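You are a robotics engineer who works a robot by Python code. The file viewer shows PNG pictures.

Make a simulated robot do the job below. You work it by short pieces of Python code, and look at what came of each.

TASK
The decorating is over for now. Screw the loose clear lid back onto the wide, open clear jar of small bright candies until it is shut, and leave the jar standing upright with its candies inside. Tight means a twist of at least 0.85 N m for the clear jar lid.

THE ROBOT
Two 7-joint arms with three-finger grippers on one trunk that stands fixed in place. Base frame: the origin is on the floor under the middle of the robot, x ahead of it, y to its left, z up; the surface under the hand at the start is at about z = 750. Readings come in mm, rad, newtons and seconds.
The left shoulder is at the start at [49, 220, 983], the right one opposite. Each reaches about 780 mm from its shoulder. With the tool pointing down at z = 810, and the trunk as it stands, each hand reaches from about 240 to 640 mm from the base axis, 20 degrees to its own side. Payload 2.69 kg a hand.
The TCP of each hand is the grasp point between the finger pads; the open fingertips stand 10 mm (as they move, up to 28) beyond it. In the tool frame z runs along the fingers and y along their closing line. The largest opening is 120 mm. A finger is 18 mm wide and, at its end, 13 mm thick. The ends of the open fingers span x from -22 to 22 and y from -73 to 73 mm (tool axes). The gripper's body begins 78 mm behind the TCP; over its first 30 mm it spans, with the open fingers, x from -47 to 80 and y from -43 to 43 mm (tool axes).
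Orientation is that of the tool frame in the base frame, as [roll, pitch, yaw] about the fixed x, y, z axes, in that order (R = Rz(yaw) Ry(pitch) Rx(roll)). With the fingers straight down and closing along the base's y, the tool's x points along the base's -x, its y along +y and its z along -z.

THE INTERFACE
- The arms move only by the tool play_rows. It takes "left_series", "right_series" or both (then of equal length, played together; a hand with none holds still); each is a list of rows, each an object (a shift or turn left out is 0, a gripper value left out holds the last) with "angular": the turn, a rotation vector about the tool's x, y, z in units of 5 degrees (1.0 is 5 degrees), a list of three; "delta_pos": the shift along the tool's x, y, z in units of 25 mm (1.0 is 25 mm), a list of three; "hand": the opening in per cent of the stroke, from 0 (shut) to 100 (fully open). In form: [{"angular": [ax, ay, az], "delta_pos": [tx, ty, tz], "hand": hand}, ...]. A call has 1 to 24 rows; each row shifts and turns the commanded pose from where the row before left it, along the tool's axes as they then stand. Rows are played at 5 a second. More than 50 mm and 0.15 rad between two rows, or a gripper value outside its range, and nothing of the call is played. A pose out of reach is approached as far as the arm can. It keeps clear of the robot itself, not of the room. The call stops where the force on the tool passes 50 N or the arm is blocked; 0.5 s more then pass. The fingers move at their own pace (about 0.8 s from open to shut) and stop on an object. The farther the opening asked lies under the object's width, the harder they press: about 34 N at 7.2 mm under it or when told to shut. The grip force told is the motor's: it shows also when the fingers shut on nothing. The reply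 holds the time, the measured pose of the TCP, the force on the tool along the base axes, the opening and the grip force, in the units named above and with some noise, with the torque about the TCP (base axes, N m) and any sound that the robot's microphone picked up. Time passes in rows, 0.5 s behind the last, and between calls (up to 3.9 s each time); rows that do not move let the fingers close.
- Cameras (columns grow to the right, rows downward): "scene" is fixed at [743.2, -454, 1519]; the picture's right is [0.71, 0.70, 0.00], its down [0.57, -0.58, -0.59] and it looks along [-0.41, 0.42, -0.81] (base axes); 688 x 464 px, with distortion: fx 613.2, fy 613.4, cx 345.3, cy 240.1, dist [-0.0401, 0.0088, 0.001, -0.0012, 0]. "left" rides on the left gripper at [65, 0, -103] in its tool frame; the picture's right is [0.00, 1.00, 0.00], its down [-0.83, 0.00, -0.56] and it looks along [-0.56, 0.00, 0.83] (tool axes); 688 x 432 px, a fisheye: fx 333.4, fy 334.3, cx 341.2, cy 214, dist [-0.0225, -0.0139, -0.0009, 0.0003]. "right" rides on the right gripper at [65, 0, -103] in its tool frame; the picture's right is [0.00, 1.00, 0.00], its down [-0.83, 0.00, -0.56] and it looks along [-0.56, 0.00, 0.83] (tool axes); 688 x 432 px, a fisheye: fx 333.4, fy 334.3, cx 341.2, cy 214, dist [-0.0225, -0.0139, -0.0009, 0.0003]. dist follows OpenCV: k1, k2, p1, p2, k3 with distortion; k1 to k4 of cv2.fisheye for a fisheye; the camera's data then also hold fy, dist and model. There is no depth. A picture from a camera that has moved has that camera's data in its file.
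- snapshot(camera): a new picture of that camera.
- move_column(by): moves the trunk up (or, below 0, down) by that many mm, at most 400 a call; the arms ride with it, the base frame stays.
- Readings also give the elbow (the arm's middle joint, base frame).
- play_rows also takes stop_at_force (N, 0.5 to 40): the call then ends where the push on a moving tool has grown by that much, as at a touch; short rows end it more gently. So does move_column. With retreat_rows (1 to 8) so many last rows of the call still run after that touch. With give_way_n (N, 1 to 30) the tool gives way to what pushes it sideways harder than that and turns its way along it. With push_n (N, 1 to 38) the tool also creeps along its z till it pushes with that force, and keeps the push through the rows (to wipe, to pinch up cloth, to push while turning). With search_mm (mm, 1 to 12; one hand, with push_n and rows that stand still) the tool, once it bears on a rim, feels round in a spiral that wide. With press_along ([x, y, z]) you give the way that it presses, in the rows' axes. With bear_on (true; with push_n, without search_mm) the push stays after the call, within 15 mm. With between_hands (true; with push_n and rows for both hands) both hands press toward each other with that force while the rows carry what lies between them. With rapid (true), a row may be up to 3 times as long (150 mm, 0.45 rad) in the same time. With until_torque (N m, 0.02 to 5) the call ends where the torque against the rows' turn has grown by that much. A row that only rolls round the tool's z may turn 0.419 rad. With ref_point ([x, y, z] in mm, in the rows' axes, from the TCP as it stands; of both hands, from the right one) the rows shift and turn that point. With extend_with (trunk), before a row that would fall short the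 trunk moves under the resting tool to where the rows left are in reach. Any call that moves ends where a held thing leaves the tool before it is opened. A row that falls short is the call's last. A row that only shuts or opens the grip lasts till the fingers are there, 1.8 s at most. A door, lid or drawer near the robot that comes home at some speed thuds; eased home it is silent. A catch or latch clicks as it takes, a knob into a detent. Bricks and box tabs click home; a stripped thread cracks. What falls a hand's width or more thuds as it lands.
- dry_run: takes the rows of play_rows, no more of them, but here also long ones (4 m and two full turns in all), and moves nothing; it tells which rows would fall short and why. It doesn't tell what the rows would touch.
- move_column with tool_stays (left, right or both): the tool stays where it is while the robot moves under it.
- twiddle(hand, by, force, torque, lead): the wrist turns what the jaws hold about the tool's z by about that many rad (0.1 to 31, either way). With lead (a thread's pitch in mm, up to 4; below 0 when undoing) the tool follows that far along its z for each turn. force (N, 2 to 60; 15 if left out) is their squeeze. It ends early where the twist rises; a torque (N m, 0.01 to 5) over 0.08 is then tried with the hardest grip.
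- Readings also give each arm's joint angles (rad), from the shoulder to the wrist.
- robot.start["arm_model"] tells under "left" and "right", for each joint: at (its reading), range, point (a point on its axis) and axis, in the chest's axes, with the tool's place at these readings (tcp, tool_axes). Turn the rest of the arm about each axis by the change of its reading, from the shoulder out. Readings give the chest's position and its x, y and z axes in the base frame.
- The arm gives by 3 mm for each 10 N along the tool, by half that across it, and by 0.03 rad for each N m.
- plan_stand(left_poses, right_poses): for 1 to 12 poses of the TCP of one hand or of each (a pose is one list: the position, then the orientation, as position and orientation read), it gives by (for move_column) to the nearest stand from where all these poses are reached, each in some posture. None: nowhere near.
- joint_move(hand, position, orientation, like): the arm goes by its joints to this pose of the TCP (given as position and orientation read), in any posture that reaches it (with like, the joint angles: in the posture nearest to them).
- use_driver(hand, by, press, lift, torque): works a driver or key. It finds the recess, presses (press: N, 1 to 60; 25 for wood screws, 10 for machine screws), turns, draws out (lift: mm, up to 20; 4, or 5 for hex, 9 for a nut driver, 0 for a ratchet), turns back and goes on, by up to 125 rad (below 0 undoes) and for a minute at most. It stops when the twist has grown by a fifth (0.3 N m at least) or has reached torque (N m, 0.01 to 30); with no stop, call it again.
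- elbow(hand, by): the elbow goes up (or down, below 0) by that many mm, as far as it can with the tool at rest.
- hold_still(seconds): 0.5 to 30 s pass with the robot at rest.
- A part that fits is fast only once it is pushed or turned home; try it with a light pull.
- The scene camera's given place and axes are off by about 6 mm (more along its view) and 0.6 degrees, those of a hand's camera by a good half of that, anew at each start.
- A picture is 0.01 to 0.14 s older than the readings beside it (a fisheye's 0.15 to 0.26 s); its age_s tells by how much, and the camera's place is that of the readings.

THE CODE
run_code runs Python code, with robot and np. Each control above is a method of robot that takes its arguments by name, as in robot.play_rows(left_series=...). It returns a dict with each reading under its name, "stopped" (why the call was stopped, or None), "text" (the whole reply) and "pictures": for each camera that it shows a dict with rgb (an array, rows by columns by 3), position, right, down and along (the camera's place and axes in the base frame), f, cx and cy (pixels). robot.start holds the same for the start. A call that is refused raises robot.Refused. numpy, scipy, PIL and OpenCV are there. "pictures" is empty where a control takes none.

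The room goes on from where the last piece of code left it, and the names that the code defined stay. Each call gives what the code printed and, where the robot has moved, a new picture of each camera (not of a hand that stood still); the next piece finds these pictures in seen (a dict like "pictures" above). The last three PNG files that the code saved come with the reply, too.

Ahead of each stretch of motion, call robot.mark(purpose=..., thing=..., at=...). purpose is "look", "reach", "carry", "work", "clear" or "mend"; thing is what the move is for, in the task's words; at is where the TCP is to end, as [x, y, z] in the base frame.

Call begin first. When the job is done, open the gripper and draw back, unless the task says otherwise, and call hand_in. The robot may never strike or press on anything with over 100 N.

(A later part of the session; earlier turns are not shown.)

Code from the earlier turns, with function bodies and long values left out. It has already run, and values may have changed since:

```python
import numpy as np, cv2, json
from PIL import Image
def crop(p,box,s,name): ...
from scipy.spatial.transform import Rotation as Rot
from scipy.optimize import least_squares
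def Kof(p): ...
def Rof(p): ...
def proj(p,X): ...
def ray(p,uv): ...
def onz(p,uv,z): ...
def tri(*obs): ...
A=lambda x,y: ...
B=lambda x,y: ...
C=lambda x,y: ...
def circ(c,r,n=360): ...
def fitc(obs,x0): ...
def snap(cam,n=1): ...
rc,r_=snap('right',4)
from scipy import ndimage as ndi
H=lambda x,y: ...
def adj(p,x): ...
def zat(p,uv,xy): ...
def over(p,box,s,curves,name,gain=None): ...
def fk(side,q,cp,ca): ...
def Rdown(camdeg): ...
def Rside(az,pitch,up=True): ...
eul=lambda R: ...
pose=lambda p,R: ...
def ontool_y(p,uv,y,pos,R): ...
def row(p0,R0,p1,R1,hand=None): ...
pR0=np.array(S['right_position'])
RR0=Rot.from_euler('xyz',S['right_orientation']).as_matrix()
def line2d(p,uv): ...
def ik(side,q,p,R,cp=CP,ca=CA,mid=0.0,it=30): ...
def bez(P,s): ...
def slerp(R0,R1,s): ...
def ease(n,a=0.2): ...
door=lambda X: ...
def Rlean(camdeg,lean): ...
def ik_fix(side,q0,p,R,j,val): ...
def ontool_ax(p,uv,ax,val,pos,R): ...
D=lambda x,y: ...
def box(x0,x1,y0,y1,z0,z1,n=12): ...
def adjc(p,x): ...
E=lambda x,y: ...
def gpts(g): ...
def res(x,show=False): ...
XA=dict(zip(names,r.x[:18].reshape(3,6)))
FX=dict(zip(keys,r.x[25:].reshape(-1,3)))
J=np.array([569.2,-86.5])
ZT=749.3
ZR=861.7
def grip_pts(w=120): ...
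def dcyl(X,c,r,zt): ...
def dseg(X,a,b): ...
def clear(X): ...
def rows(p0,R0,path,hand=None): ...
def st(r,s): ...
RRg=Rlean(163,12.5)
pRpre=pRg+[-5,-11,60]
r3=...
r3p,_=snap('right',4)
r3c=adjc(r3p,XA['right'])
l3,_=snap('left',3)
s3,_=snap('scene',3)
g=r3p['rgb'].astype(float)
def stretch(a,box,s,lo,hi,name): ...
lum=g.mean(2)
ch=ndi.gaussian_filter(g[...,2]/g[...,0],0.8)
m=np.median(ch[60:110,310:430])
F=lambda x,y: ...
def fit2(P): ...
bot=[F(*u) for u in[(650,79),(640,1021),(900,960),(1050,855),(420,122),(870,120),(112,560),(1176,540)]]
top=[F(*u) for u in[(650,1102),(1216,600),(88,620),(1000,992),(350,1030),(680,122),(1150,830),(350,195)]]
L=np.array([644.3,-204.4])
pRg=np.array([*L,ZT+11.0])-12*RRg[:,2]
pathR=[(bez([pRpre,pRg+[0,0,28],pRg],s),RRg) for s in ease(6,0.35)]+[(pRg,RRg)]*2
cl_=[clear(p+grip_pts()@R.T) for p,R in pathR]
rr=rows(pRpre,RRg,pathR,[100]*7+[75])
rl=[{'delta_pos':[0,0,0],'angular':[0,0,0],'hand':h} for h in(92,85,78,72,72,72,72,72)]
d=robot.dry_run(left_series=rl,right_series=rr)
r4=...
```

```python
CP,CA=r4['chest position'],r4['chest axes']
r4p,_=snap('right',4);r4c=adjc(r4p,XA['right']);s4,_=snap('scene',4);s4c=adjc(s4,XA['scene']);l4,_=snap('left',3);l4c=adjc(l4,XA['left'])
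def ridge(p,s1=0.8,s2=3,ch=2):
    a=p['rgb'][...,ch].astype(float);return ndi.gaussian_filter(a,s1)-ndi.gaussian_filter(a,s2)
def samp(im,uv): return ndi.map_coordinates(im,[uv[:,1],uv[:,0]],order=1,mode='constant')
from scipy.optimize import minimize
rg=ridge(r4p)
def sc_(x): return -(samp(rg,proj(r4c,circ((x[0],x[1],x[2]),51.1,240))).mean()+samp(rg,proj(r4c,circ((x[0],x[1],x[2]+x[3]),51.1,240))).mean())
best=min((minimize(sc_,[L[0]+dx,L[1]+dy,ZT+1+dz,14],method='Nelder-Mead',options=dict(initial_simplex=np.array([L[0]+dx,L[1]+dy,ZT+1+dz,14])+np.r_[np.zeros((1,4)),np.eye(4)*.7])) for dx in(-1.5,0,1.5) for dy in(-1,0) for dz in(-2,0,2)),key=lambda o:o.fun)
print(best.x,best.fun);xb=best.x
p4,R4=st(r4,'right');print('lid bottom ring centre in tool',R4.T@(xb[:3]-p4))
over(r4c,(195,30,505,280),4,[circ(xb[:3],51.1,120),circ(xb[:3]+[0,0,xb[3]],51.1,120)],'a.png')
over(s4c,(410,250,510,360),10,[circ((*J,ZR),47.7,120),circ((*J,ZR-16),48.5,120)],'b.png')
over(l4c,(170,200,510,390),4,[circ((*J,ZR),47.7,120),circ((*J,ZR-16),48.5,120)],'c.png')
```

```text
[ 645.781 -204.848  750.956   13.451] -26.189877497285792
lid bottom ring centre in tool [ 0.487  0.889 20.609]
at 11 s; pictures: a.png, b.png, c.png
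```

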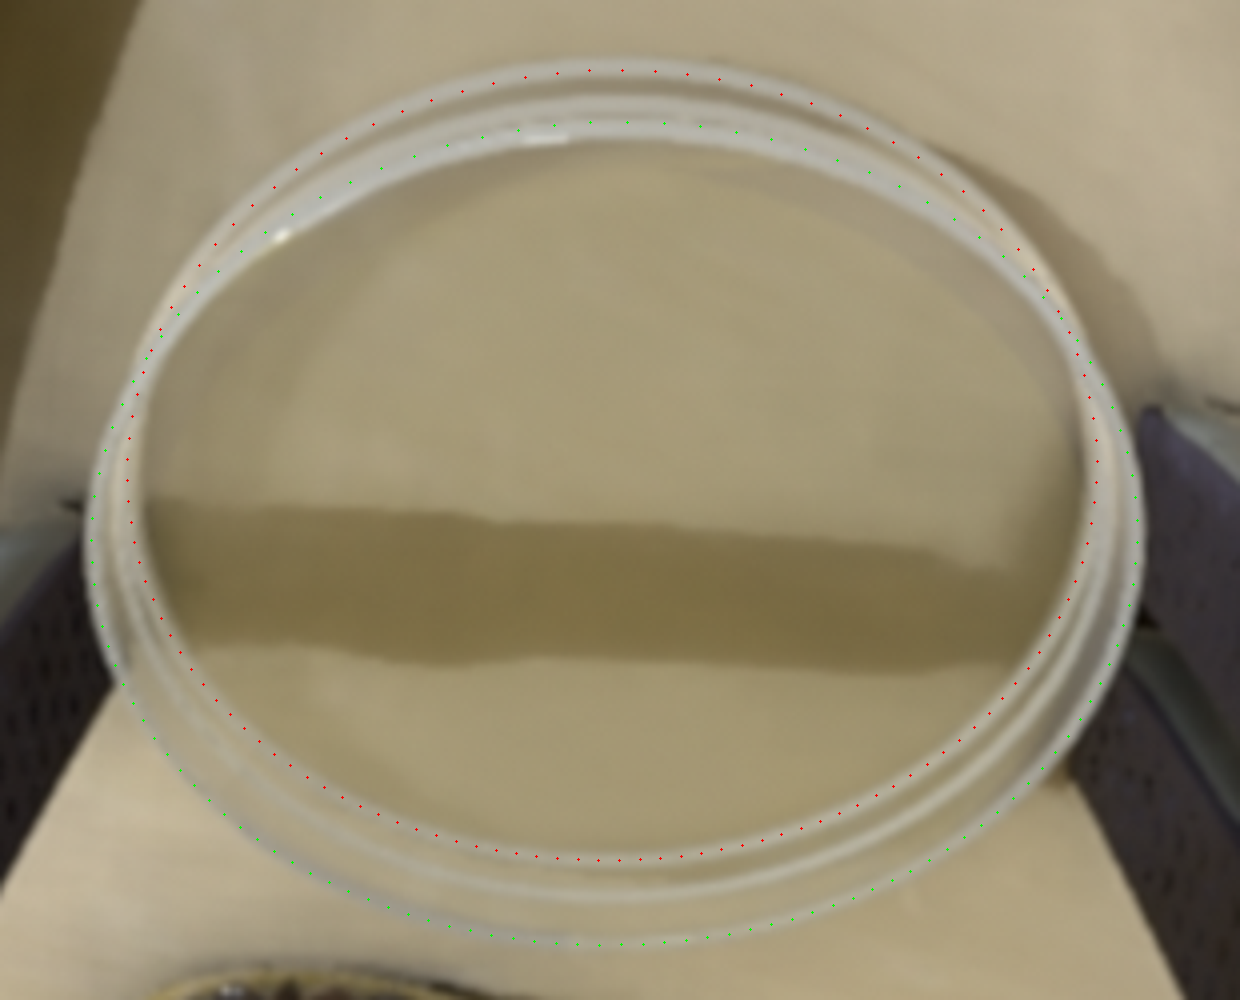

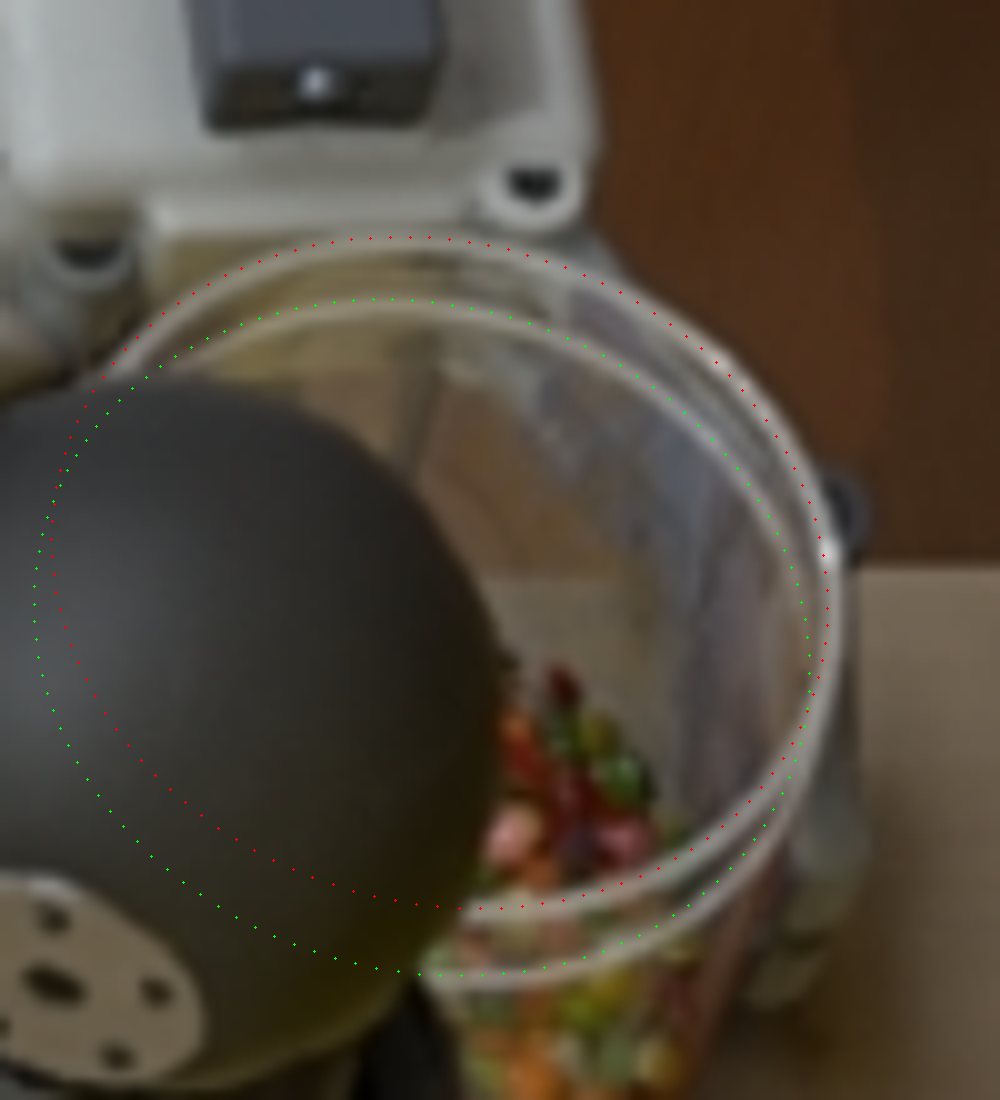

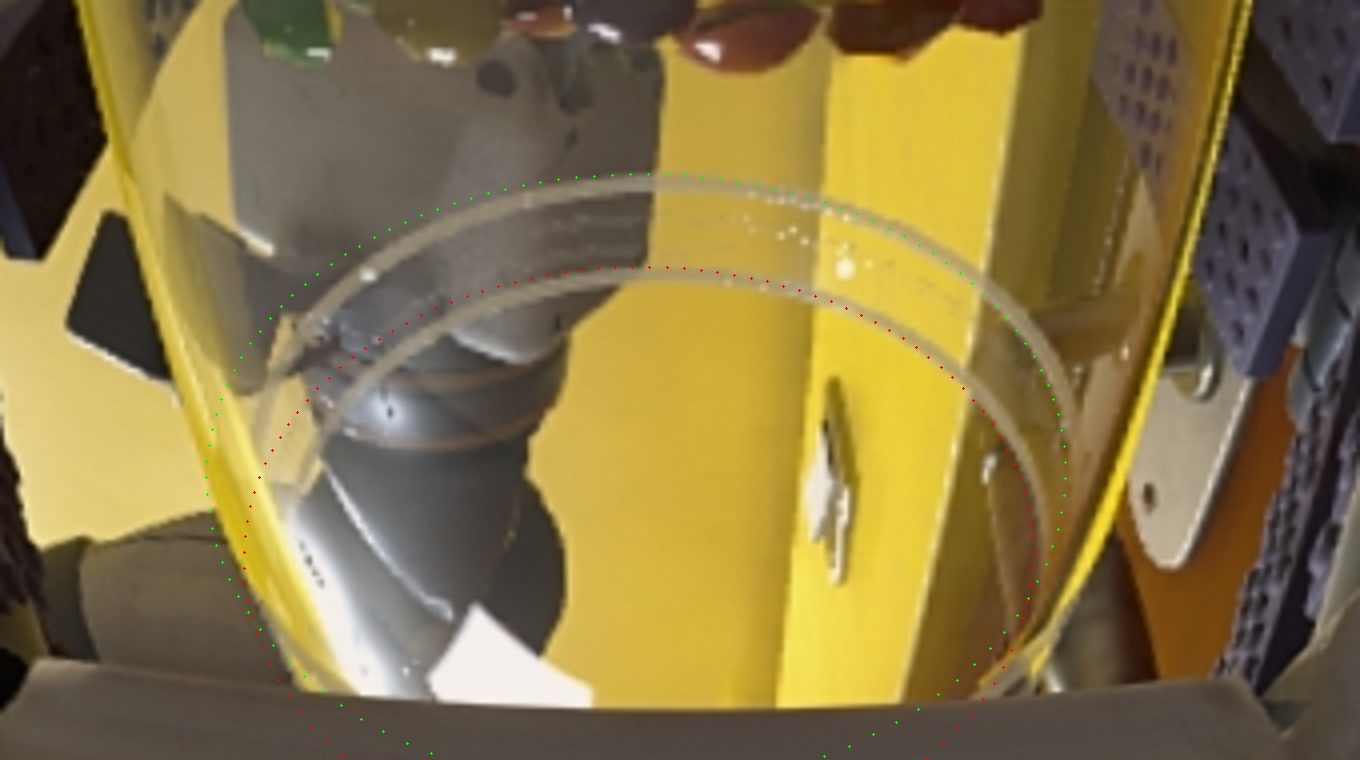

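```python
J=np.array([570.4,-85.9])
cl_t=np.array([0.7,0.6,21.6]);n_t=R4.T@np.array([0,0,1.]);print(n_t,RRg.T@np.array([0,0,1.]))
lidpts=cl_t+np.vstack([circ((0,0,0),52,40),circ((0,0,15.5),52,40)])@RRg
def lidpose(c,cd): R=Rlean(cd,12.5);return np.array(c,float)-R@cl_t,R
sh=fk('right',r4['right_joint angles'],CP,CA)[2][1];print(sh)
def wd(p,R): return round(np.linalg.norm(p-220.4*R[:,2]-sh),1)
for cd in range(300,70,-20):
    p,R=lidpose((*J,855),cd);pv=np.array([*J,870.]);Rv=Rdown(cd)
    print(cd,'lean',wd(p,R),clear(p+grip_pts(103)@R.T)['handle'],'| upright',wd(pv,Rv),clear(pv+grip_pts(112)@Rv.T)['handle'])
for cd in(310,320,330,340,350):print(cd,clear(pv+grip_pts(112)@Rdown(cd).T)['handle'])
c0=pRg+RRg@cl_t;c1=np.array([*J,875.])
n=22;E_=ease(n,0.15)
def sm(t): t=np.clip(t,0,1);return t*t*(3-2*t)
rot=np.r_[np.zeros(4),ease(n-4,0.15)]
pathC=[lidpose(bez([c0,c0+[-4,0,70],c0+[-25,-5,150],c1+[15,-45,22],c1],s),163+(265-163)*u) for s,u in zip(E_,rot)]
for p,R in pathC:
    print((p+R@cl_t).round(),wd(p,R),clear(p+grip_pts(103)@R.T),{k:v for k,v in clear(p+lidpts@R.T).items() if k in('jar','dark')})
rr=rows(pRg,RRg,pathC);print(max(np.linalg.norm(x['angular'])*5 for x in rr),max(np.linalg.norm(x['delta_pos'])*25 for x in rr))
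print(robot.dry_run(right_series=rr)['text'])
```

```text
[-0.211  0.002 -0.977] [-0.216  0.    -0.976]
[  49.302 -220.7    984.498]
300 lean 565.1 20 | upright 548.6 21
280 lean 547.8 29 | upright 548.6 22
260 lean 530.4 40 | upright 548.6 22
240 lean 515.0 45 | upright 548.6 23
220 lean 503.9 49 | upright 548.6 24
200 lean 498.5 48 | upright 548.6 23
180 lean 499.8 45 | upright 548.6 24
160 lean 507.5 39 | upright 548.6 22
140 lean 520.6 23 | upright 548.6 17
120 lean 537.0 19 | upright 548.6 24
100 lean 554.6 20 | upright 548.6 17
80 lean 571.2 8 | upright 548.6 22
310 20
320 22
330 20
340 20
350 9
[ 646. -204.  753.] 547.7 {'jar': 22, 'dark': 48, 'tray': 21, 'table': 5, 'handle': 77, 'door': 102} {'jar': 38, 'dark': 24}
[ 645. -204.  760.] 547.3 {'jar': 21, 'dark': 50, 'tray': 23, 'table': 12, 'handle': 74, 'door': 102} {'jar': 38, 'dark': 24}
[ 644. -204.  771.] 546.6 {'jar': 21, 'dark': 56, 'tray': 23, 'table': 23, 'handle': 71, 'door': 103} {'jar': 37, 'dark': 25}
[ 642. -204.  786.] 545.5 {'jar': 19, 'dark': 63, 'tray': 24, 'table': 38, 'handle': 69, 'door': 104} {'jar': 36, 'dark': 27}
[ 640. -203.  801.] 544.0 {'jar': 15, 'dark': 64, 'tray': 25, 'table': 53, 'handle': 69, 'door': 106} {'jar': 34, 'dark': 29}
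[ 637. -202.  815.] 541.7 {'jar': 11, 'dark': 64, 'tray': 39, 'table': 67, 'handle': 70, 'door': 108} {'jar': 31, 'dark': 33}
[ 633. -200.  828.] 539.1 {'jar': 11, 'dark': 61, 'tray': 52, 'table': 80, 'handle': 69, 'door': 113} {'jar': 28, 'dark': 37}
[ 629. -197.  840.] 536.9 {'jar': 6, 'dark': 58, 'tray': 64, 'table': 92, 'handle': 65, 'door': 117} {'jar': 23, 'dark': 42}
[ 625. -192.  851.] 535.1 {'jar': 1, 'dark': 56, 'tray': 75, 'table': 103, 'handle': 64, 'door': 121} {'jar': 17, 'dark': 48}
[ 621. -187.  861.] 533.6 {'jar': -1, 'dark': 56, 'tray': 85, 'table': 113, 'handle': 65, 'door': 126} {'jar': 10, 'dark': 55}
[ 616. -180.  869.] 532.5 {'jar': 7, 'dark': 60, 'tray': 90, 'table': 121, 'handle': 68, 'door': 130} {'jar': 7, 'dark': 63}
[ 610. -173.  875.] 531.6 {'jar': 14, 'dark': 66, 'tray': 97, 'table': 127, 'handle': 72, 'door': 134} {'jar': 13, 'dark': 73}
[ 605. -164.  881.] 530.9 {'jar': 19, 'dark': 74, 'tray': 102, 'table': 133, 'handle': 76, 'door': 138} {'jar': 18, 'dark': 83}
[ 600. -155.  884.] 530.5 {'jar': 23, 'dark': 84, 'tray': 105, 'table': 136, 'handle': 81, 'door': 142} {'jar': 21, 'dark': 94}
[ 595. -144.  886.] 530.4 {'jar': 25, 'dark': 94, 'tray': 107, 'table': 138, 'handle': 81, 'door': 140} {'jar': 23, 'dark': 105}
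[ 589. -133.  887.] 530.6 {'jar': 25, 'dark': 104, 'tray': 108, 'table': 139, 'handle': 76, 'door': 135} {'jar': 24, 'dark': 117}
[ 584. -122.  886.] 531.2 {'jar': 24, 'dark': 116, 'tray': 107, 'table': 138, 'handle': 68, 'door': 129} {'jar': 23, 'dark': 128}
[ 580. -111.  884.] 532.3 {'jar': 23, 'dark': 129, 'tray': 105, 'table': 136, 'handle': 56, 'door': 119} {'jar': 21, 'dark': 138}
[ 575. -100.  881.] 533.9 {'jar': 20, 'dark': 143, 'tray': 102, 'table': 133, 'handle': 45, 'door': 108} {'jar': 18, 'dark': 149}
[572. -92. 878.] 536.6 {'jar': 17, 'dark': 154, 'tray': 99, 'table': 130, 'handle': 35, 'door': 99} {'jar': 15, 'dark': 156}
[571. -87. 876.] 538.4 {'jar': 15, 'dark': 160, 'tray': 97, 'table': 128, 'handle': 30, 'door': 94} {'jar': 13, 'dark': 160}
[570. -86. 875.] 539.0 {'jar': 14, 'dark': 162, 'tray': 96, 'table': 127, 'handle': 28, 'door': 92} {'jar': 12, 'dark': 162}
6.652173913043521 15.138693472598675
every row is in reach
at 11 s; pictures: scene
```

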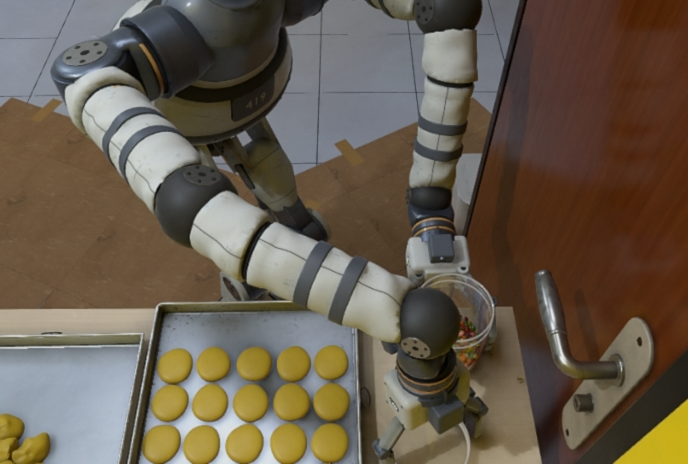

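```python
def bypath(P,E):
    t=np.linspace(0,1,400);X=np.array([bez(P,s) for s in t]);d=np.r_[0,np.cumsum(np.linalg.norm(np.diff(X,axis=0),axis=1))]
    return [bez(P,np.interp(e*d[-1],d,t)) for e in E]
n=20
v=np.array([4,12,19,22,22,22,20,18,16,15,15,14,14,13,12,11,9,7,4,2.]);E_=np.cumsum(v)/v.sum()
cs_=bypath([c0,c0+[-6,-4,70],c0+[-14,-12,130],c0+[-18,-12,160],c1+[22,-55,18],c1],E_)
rot=np.r_[np.zeros(5),ease(n-5,0.17)]
CD0=262
pathC=[lidpose(c,163+(CD0-163)*u) for c,u in zip(cs_,rot)]
for p,R in pathC:
    print((p+R@cl_t).round(),wd(p,R),clear(p+grip_pts(103)@R.T),{k:v for k,v in clear(p+lidpts@R.T).items() if k in('jar','dark')})
rr=rows(pRg,RRg,pathC);print(max(np.linalg.norm(x['angular'])*5 for x in rr),max(np.linalg.norm(x['delta_pos'])*25 for x in rr))
print(robot.dry_run(right_series=rr)['text'])
```

```text
[ 645. -204.  755.] 547.5 {'jar': 22, 'dark': 49, 'tray': 22, 'table': 7, 'handle': 77, 'door': 102} {'jar': 38, 'dark': 24}
[ 644. -205.  766.] 546.6 {'jar': 21, 'dark': 53, 'tray': 22, 'table': 18, 'handle': 73, 'door': 103} {'jar': 38, 'dark': 24}
[ 643. -206.  784.] 545.7 {'jar': 21, 'dark': 62, 'tray': 22, 'table': 36, 'handle': 70, 'door': 105} {'jar': 38, 'dark': 25}
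[ 640. -208.  806.] 545.2 {'jar': 20, 'dark': 64, 'tray': 30, 'table': 58, 'handle': 71, 'door': 108} {'jar': 38, 'dark': 26}
[ 638. -209.  827.] 545.1 {'jar': 23, 'dark': 66, 'tray': 51, 'table': 79, 'handle': 68, 'door': 111} {'jar': 38, 'dark': 28}
[ 634. -209.  848.] 544.6 {'jar': 28, 'dark': 68, 'tray': 72, 'table': 100, 'handle': 57, 'door': 113} {'jar': 36, 'dark': 31}
[ 629. -205.  866.] 542.8 {'jar': 22, 'dark': 71, 'tray': 90, 'table': 118, 'handle': 52, 'door': 117} {'jar': 31, 'dark': 37}
[ 623. -197.  880.] 539.2 {'jar': 20, 'dark': 74, 'tray': 101, 'table': 132, 'handle': 52, 'door': 120} {'jar': 27, 'dark': 50}
[ 616. -186.  888.] 534.9 {'jar': 26, 'dark': 78, 'tray': 109, 'table': 140, 'handle': 53, 'door': 122} {'jar': 26, 'dark': 65}
[ 610. -173.  891.] 530.8 {'jar': 30, 'dark': 82, 'tray': 112, 'table': 143, 'handle': 55, 'door': 123} {'jar': 28, 'dark': 78}
[ 603. -160.  891.] 527.2 {'jar': 30, 'dark': 87, 'tray': 113, 'table': 143, 'handle': 58, 'door': 125} {'jar': 29, 'dark': 91}
[ 597. -148.  890.] 524.8 {'jar': 29, 'dark': 94, 'tray': 112, 'table': 142, 'handle': 65, 'door': 127} {'jar': 28, 'dark': 102}
[ 592. -136.  888.] 523.3 {'jar': 27, 'dark': 103, 'tray': 110, 'table': 140, 'handle': 73, 'door': 131} {'jar': 26, 'dark': 114}
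[ 587. -125.  886.] 523.0 {'jar': 25, 'dark': 113, 'tray': 107, 'table': 138, 'handle': 74, 'door': 133} {'jar': 23, 'dark': 124}
[ 582. -114.  883.] 523.8 {'jar': 22, 'dark': 121, 'tray': 105, 'table': 135, 'handle': 68, 'door': 127} {'jar': 21, 'dark': 134}
[ 578. -105.  881.] 525.7 {'jar': 19, 'dark': 132, 'tray': 102, 'table': 133, 'handle': 61, 'door': 121} {'jar': 18, 'dark': 143}
[575. -97. 879.] 528.8 {'jar': 17, 'dark': 142, 'tray': 100, 'table': 130, 'handle': 50, 'door': 112} {'jar': 16, 'dark': 151}
[572. -91. 877.] 533.0 {'jar': 16, 'dark': 152, 'tray': 98, 'table': 129, 'handle': 39, 'door': 102} {'jar': 14, 'dark': 157}
[571. -88. 876.] 535.7 {'jar': 15, 'dark': 157, 'tray': 97, 'table': 127, 'handle': 33, 'door': 97} {'jar': 13, 'dark': 160}
[570. -86. 875.] 536.5 {'jar': 14, 'dark': 160, 'tray': 96, 'table': 127, 'handle': 31, 'door': 95} {'jar': 12, 'dark': 162}
7.901408450704257 21.301463416329323
every row is in reach
at 11 s; pictures: scene
```

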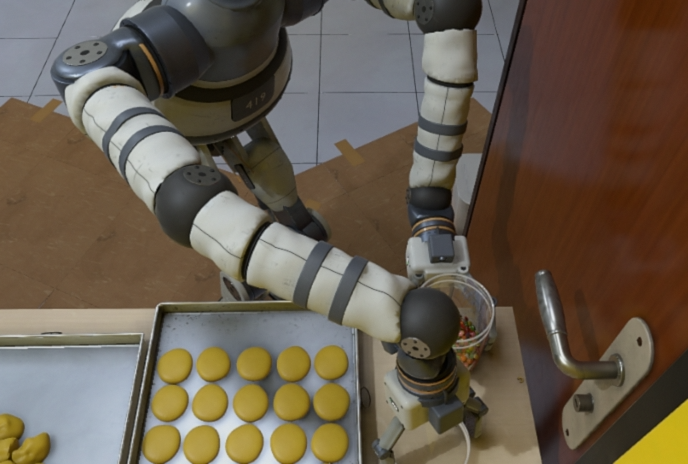

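```python
robot.mark(purpose='carry',thing='loose clear lid',at=[float(v) for v in lidpose((*J,855),CD0)[0]])
r5=robot.play_rows(right_series=rr);print(r5['text'])
pC,RC=pathC[-1];print(pC,eul(RC))
```

```text
time_s: 15.0
left_position: [569.0, -83.9, 788.2]
left_orientation: [3.125, 1.483, 2.371]
left_contact_force: [0.2, 1.0, -0.2]
left_torque: [0.02, -0.02, -0.03]
left_gripper_width: 97.1
left_finger_force: 34.0
left_joint angles: [2.335, -0.164, 0.361, 1.616, -0.485, 1.094, -0.129]
left_elbow: [329.6, 163.1, 1048.6]
right_position: [570.3, -88.5, 896.7]
right_orientation: [3.141, 0.219, -1.713]
right_contact_force: [0.2, 0.8, 1.8]
right_torque: [0.04, -0.03, 0.02]
right_gripper_width: 103.2
right_finger_force: 33.8
right_joint angles: [2.293, 0.236, 1.48, 0.817, -1.189, -1.595, -0.826]
right_elbow: [328.4, -260.7, 1060.8]
right joints allow a turn about the tool's z of: [4.014, -2.094]
trunk travel left (down, up): [-353.0, 85.0]
chest position: [31.2, -0.4, 991.7]
chest axes: [[0.9041, 0.0, -0.4272], [0.0, 1.0, 0.0], [0.4272, 0.0, 0.9041]]
[570.439 -89.936 896.24 ] [np.float64(-3.141592653589793), np.float64(0.21816615649929139), np.float64(-1.7104226669544431)]
at 15 s; pictures: scene, right
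```

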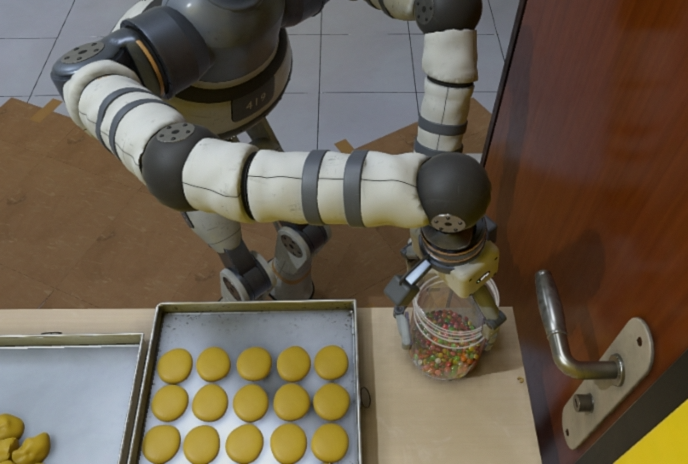

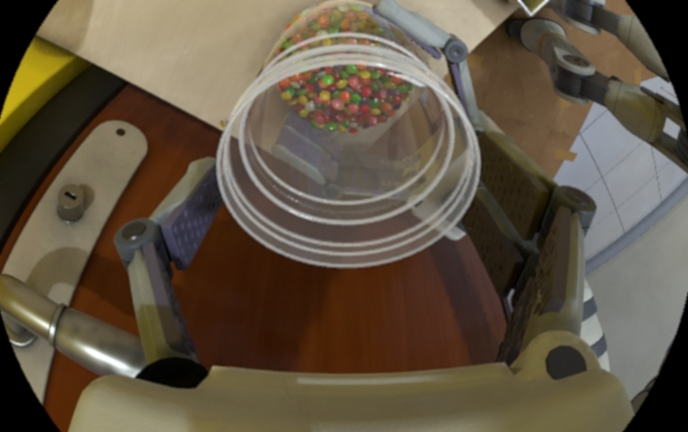

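```python
CP,CA=r5['chest position'],r5['chest axes']
r5p,_=snap('right',4);r5c=adjc(r5p,XA['right']);s5,_=snap('scene',4);s5c=adjc(s5,XA['scene']);l5,_=snap('left',4);l5c=adjc(l5,XA['left'])
p5,R5=st(r5,'right');cb_=p5+R5@np.array([0.487,0.889,20.609]);print(cb_)
cv_=[circ((*J,ZR),47.7,120),circ((*J,ZR-16),48.5,120),circ(cb_,51.1,120),circ(cb_+[0,0,13.5],51.1,120)]
over(r5c,(195,15,505,280),4,cv_,'a.png');over(s5c,(395,255,515,365),9,cv_,'b.png');over(l5c,(190,220,490,390),4,cv_,'c.png')
```

```text
[569.975 -84.411 876.478]
at 15 s; pictures: a.png, b.png, c.png
```

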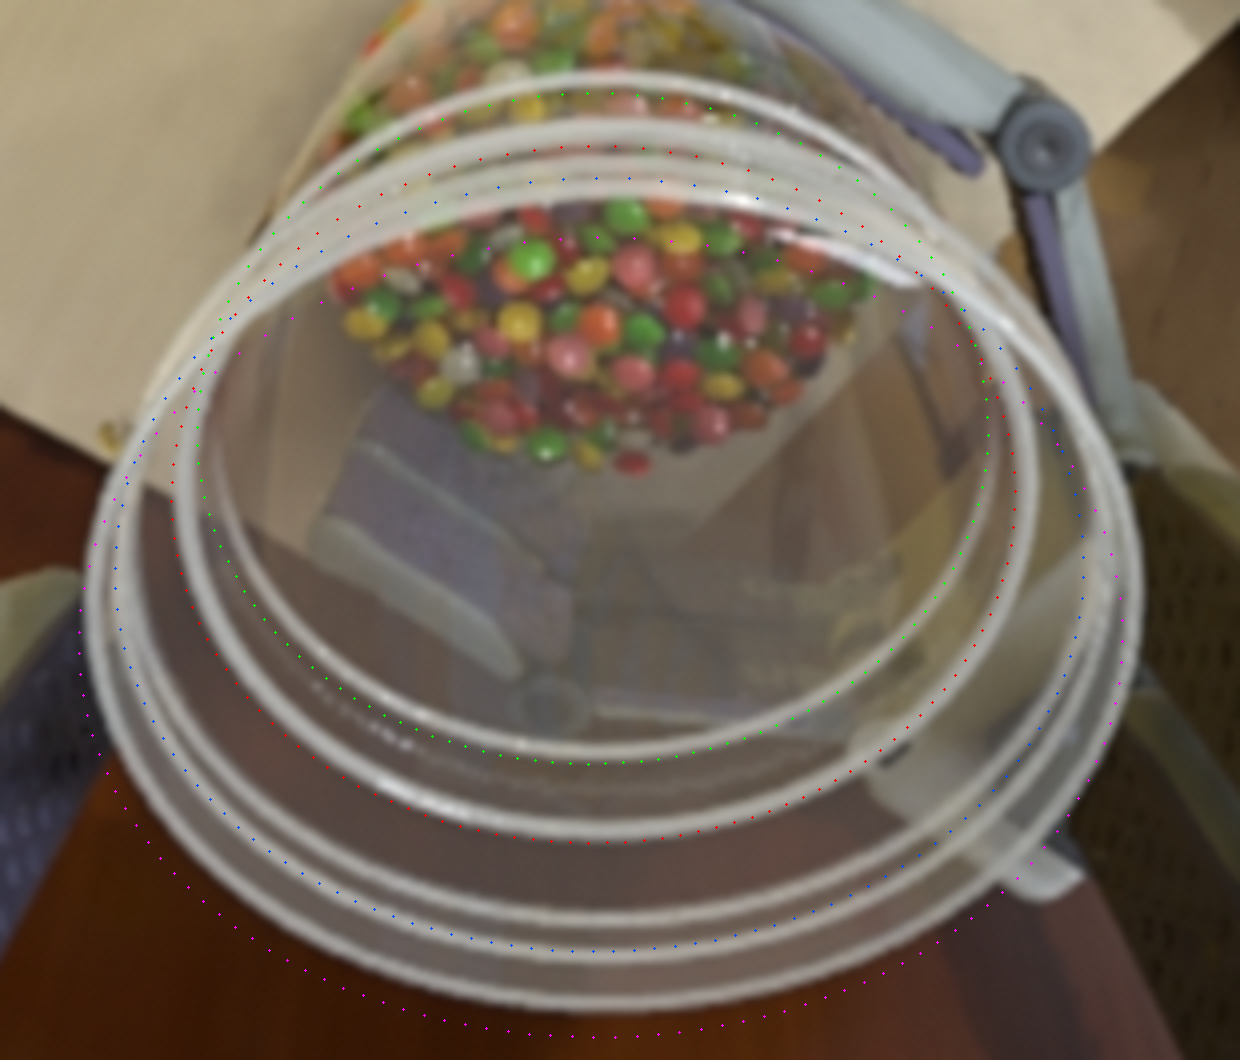

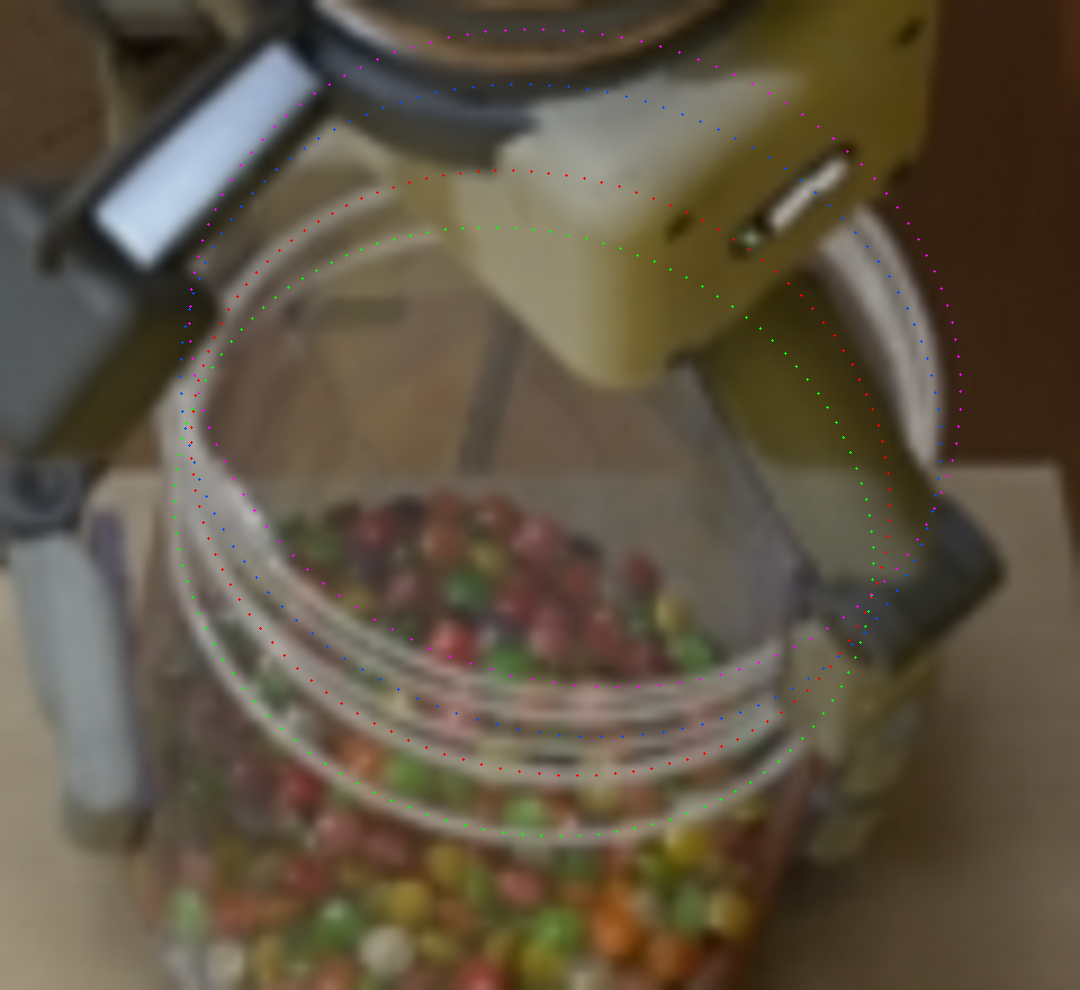

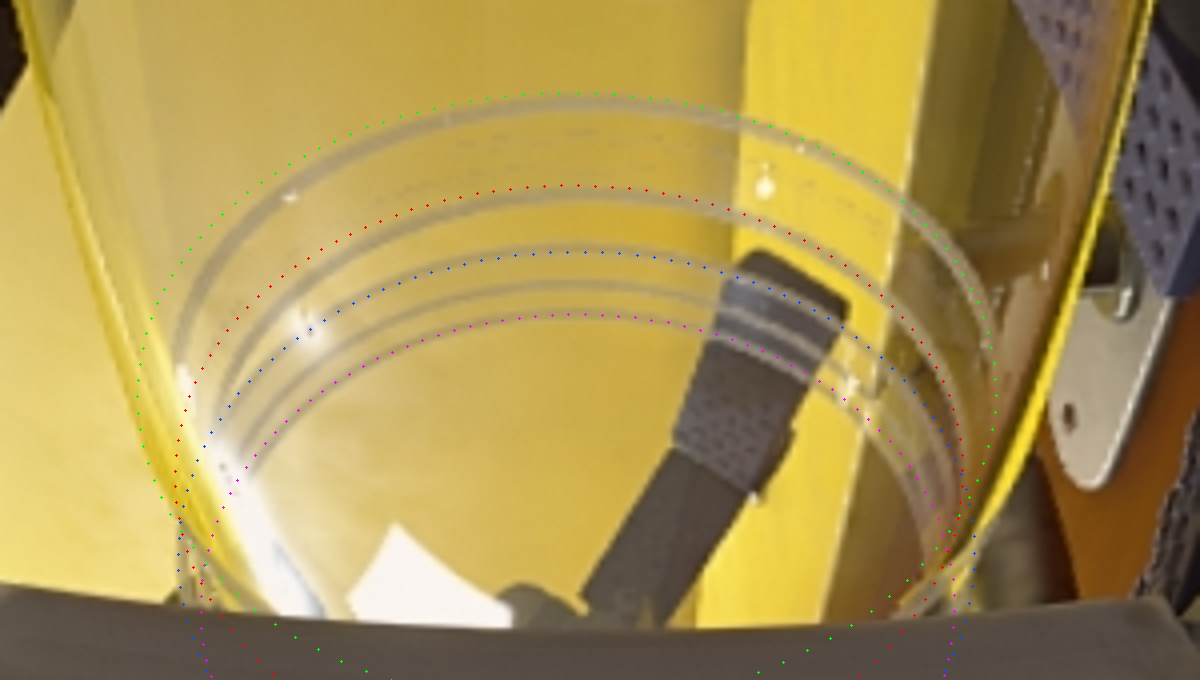

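```python
for nm,p,(pp,RR) in(('0',rc,(pR0,RR0)),('3',r3p,st(r3,'right')),('4',r4p,(p4,R4)),('5',r5p,(p5,R5))):
    print(nm,RR.T@(p['position']-pp),RR.T@p['along'],RR.T@p['right'])
print(seen['right']['position'],r5p['position'])
print({k:v for k,v in _.items() if k!='pictures'})
crop(r4p,(195,15,505,280),4,'a.png');crop(r5p,(195,15,505,280),4,'b.png')
print(proj(r4c,xb[:3]),proj(r5c,cb_))
```

```text
0 [  64.396   -1.677 -102.965] [-0.555  0.003  0.832] [0.005 1.    0.   ]
3 [  64.167   -2.025 -102.688] [-0.557  0.002  0.831] [ 0.003  1.    -0.001]
4 [  64.344   -0.836 -104.566] [-0.558  0.003  0.83 ] [ 0.003  1.    -0.002]
5 [  67.836    0.204 -103.1  ] [-0.555  0.006  0.832] [ 0.006  1.    -0.003]
[ 557.6 -176.2  982.6] [ 557.6 -176.2  982.6]
{'stopped': None, 'text': 'taken', 'taken': ''}
[[348.297 166.717]] [[344.793 177.16 ]]
at 15 s; pictures: a.png, b.png
```

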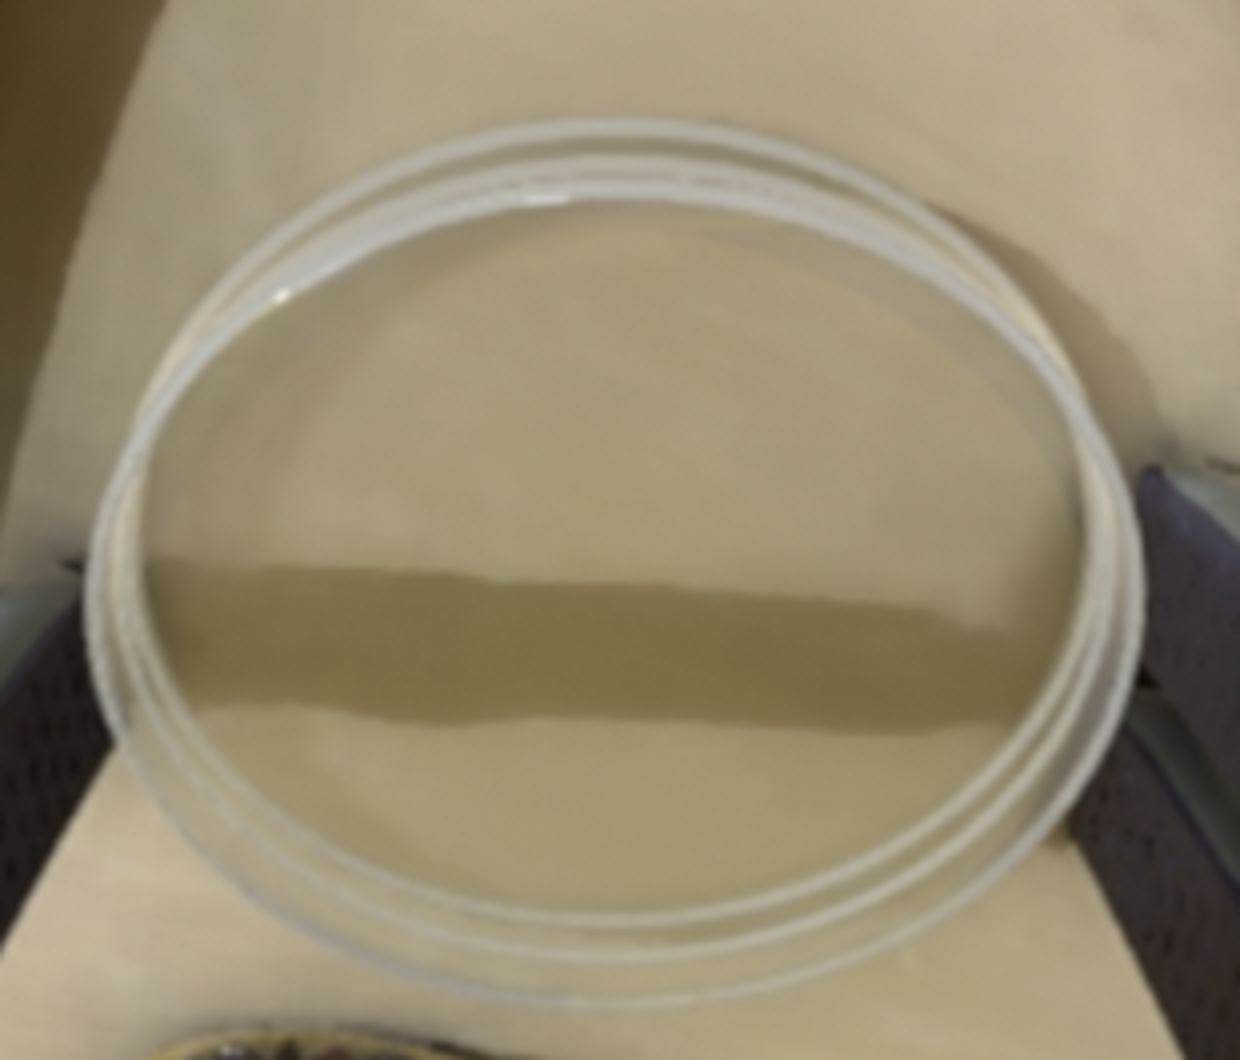

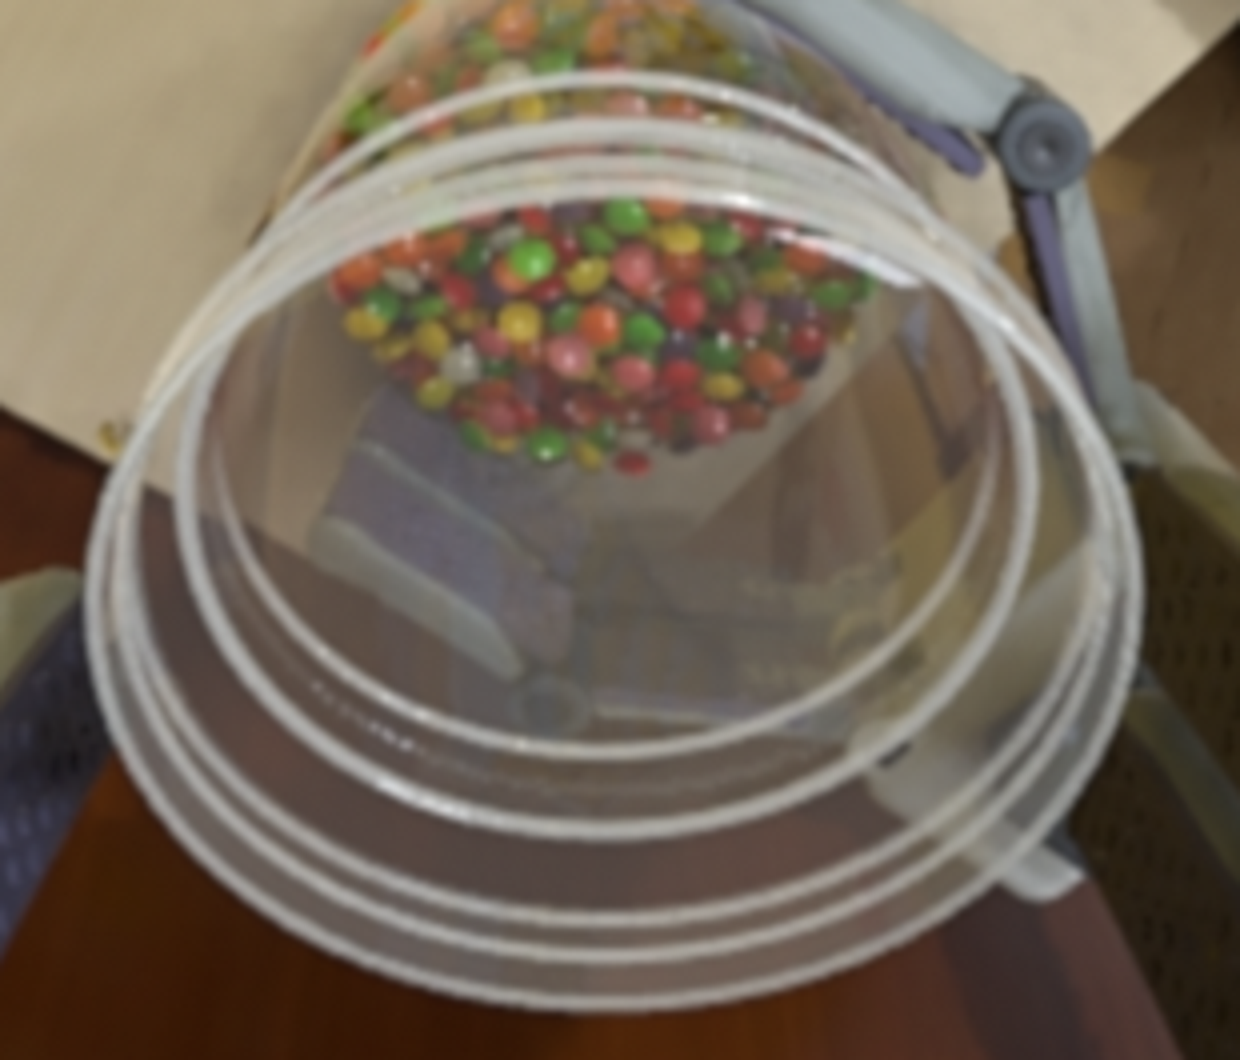

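```python
Z=lambda o,s:(lambda L_:np.array([[o[0]+(x+.5)/s-.5,o[1]+(y+.5)/s-.5] for x,y in L_]))
zr,zl,zs=Z((195,15),4),Z((190,220),4),Z((395,255),9)
obs=[(0,'rim',zr([(183,490),(1028,480),(610,831),(300,730),(430,803),(850,770),(960,665),(215,615),(1000,370)])),
(0,'low',zr([(620,78),(610,751),(450,112),(800,117),(350,680),(850,680),(975,530),(235,545)])),
(0,'bot',zr([(610,919),(620,127),(128,530),(1097,520),(300,832),(900,838)])),
(0,'top',zr([(610,1003),(620,186),(90,600),(1137,600),(300,925),(940,915)])),
(1,'low',zl([(590,102),(300,197),(190,325),(800,148),(950,258)])),(1,'rim',zl([(590,192),(350,257),(240,365),(850,277),(950,400)])),
(1,'bot',zl([(580,249),(380,290),(260,375),(850,335),(945,460)])),(1,'top',zl([(580,316),(380,360),(270,440),(850,408),(915,495)])),
(2,'low',zs([(560,836),(300,745),(190,580),(740,785),(400,240)])),(2,'rim',zs([(560,775),(350,205)])),(2,'top',zs([(600,690),(400,632),(750,662)]))]
cc5=[r5c,l5c,s5c]
def rings(x,n=1500):
    c=x[0:3];Rt=Rot.from_rotvec([x[3],x[4],0]).as_matrix();j=np.array([*J,ZR])
    return {'rim':circ(j,x[5],n),'low':circ(j-[0,0,x[7]],x[6],n),'bot':c+circ((0,0,0),51.1,n)@Rt.T,'top':c+circ((0,0,x[8]),x[9],n)@Rt.T,'mid':c+circ((0,0,x[8]*.5),50.3,n)@Rt.T}
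def camx(x,i,cc): return adjc(cc[i],x[10+6*i:16+6*i])
def sd(q,U):
    i=np.argmin(((q[None,:-1]-U[:,None])**2).sum(2),1);t=q[i+1]-q[i];t/=np.linalg.norm(t,axis=1)[:,None];d=U-q[i];return d[:,0]*t[:,1]-d[:,1]*t[:,0]
def fr(x,obs,cc,sig):
    Rg=rings(x);out=[]
    for i,k,U in obs: out+=list(sd(proj(camx(x,i,cc),Rg[k]),U)/sig)
    out+=list(x[3:5]/0.02)
    for i in range(len(cc)):out+=list(x[10+6*i:13+6*i]/2.5)+list(x[13+6*i:16+6*i]/(0.008 if i<2 else 0.002))
    return np.array(out)
x0=np.r_[*J,876,0,0,47.7,48.5,16,13.5,51.1,np.zeros(18)]
o=least_squares(fr,x0,args=(obs,cc5,0.6),x_scale='jac',loss='soft_l1');print(o.cost,o.x[:10],o.x[10:].reshape(3,6))
def auto(x,cc,n=90,w=2.5,gap=(5.5,5.5,3.2)):
    Rg=rings(x,n);Rf=rings(x);out=[]
    for i,p in enumerate(cc):
        c=camx(x,i,cc);rg=ridge(p,0.9,2.5) if i==1 else ndi.gaussian_filter(p['rgb'].min(2).astype(float),.9)-ndi.gaussian_filter(p['rgb'].min(2).astype(float),2.5)
        Q={k:proj(c,Rf[k]) for k in Rf}
        for k in('rim','low','bot','top'):
            q=proj(c,Rg[k]);t=np.gradient(q,axis=0);nn=np.c_[-t[:,1],t[:,0]]/np.linalg.norm(t,axis=1)[:,None];U=[]
            oth=np.vstack([Q[m] for m in Q if m!=k])
            for a,b in zip(q,nn):
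                if np.linalg.norm(oth-a,axis=1).min()<gap[i] or (i==1 and a[1]>345):continue
                s=np.linspace(-w,w,41);v=ndi.map_coordinates(rg,[a[1]+s*b[1],a[0]+s*b[0]],order=2,prefilter=False);j=v.argmax()
                if 1<j<39 and v[j]>5:U.append(a+s[j]*b)
            if U:out.append((i,k,np.array(U)))
    return out
for it in range(2):
    ob2=auto(o.x,cc5);o=least_squares(fr,o.x,args=(ob2+obs,cc5,0.5),x_scale='jac',loss='soft_l1')
    print([(i,k,len(U)) for i,k,U in ob2]);print(o.cost,o.x[:10],o.x[10:].reshape(3,6))
x5=o.x;print('lid minus rim',x5[:3]-[*J,ZR])
Rg=rings(x5,120);cv_=[Rg[k] for k in('rim','low','bot','top')]
over(camx(x5,0,cc5),(195,15,505,280),4,cv_,'a.png');over(camx(x5,2,cc5),(395,255,515,365),9,cv_,'b.png');over(camx(x5,1,cc5),(190,220,490,390),4,cv_,'c.png')
```

```text
22.138513230456873 [569.228 -86.868 874.903  -0.007  -0.01   47.605  48.552  16.165  13.977  50.773] [[-0.706  1.888  0.405  0.003 -0.003 -0.002]
 [-2.221 -2.869 -7.554 -0.    -0.001 -0.002]
 [-0.382  0.362 -0.478  0.    -0.     0.   ]]
[(0, 'rim', 55), (0, 'low', 66), (0, 'bot', 44), (0, 'top', 62), (1, 'rim', 32), (1, 'low', 40), (1, 'bot', 24), (1, 'top', 17), (2, 'rim', 12), (2, 'low', 40), (2, 'top', 6)]
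119.42055999201222 [569.627 -86.927 875.593  -0.008  -0.004  47.879  48.522  16.343  13.803  50.507] [[-1.149  2.489  0.254  0.005 -0.002 -0.001]
 [-3.613 -2.871 -8.396 -0.     0.001 -0.015]
 [-0.02   0.715 -0.765  0.001 -0.     0.   ]]
[(0, 'rim', 56), (0, 'low', 66), (0, 'bot', 44), (0, 'top', 64), (1, 'rim', 32), (1, 'low', 42), (1, 'bot', 26), (1, 'top', 17), (2, 'rim', 13), (2, 'low', 41), (2, 'top', 2)]
116.92141473875297 [569.673 -86.919 875.722  -0.009  -0.003  47.928  48.544  16.348  13.814  50.487] [[-1.265  2.806  0.179  0.006 -0.002 -0.   ]
 [-3.938 -3.661 -8.526 -0.004  0.001 -0.017]
 [-0.2    0.573 -2.09   0.001 -0.     0.   ]]
lid minus rim [-0.727 -1.019 14.022]
at 15 s; pictures: a.png, b.png, c.png
```

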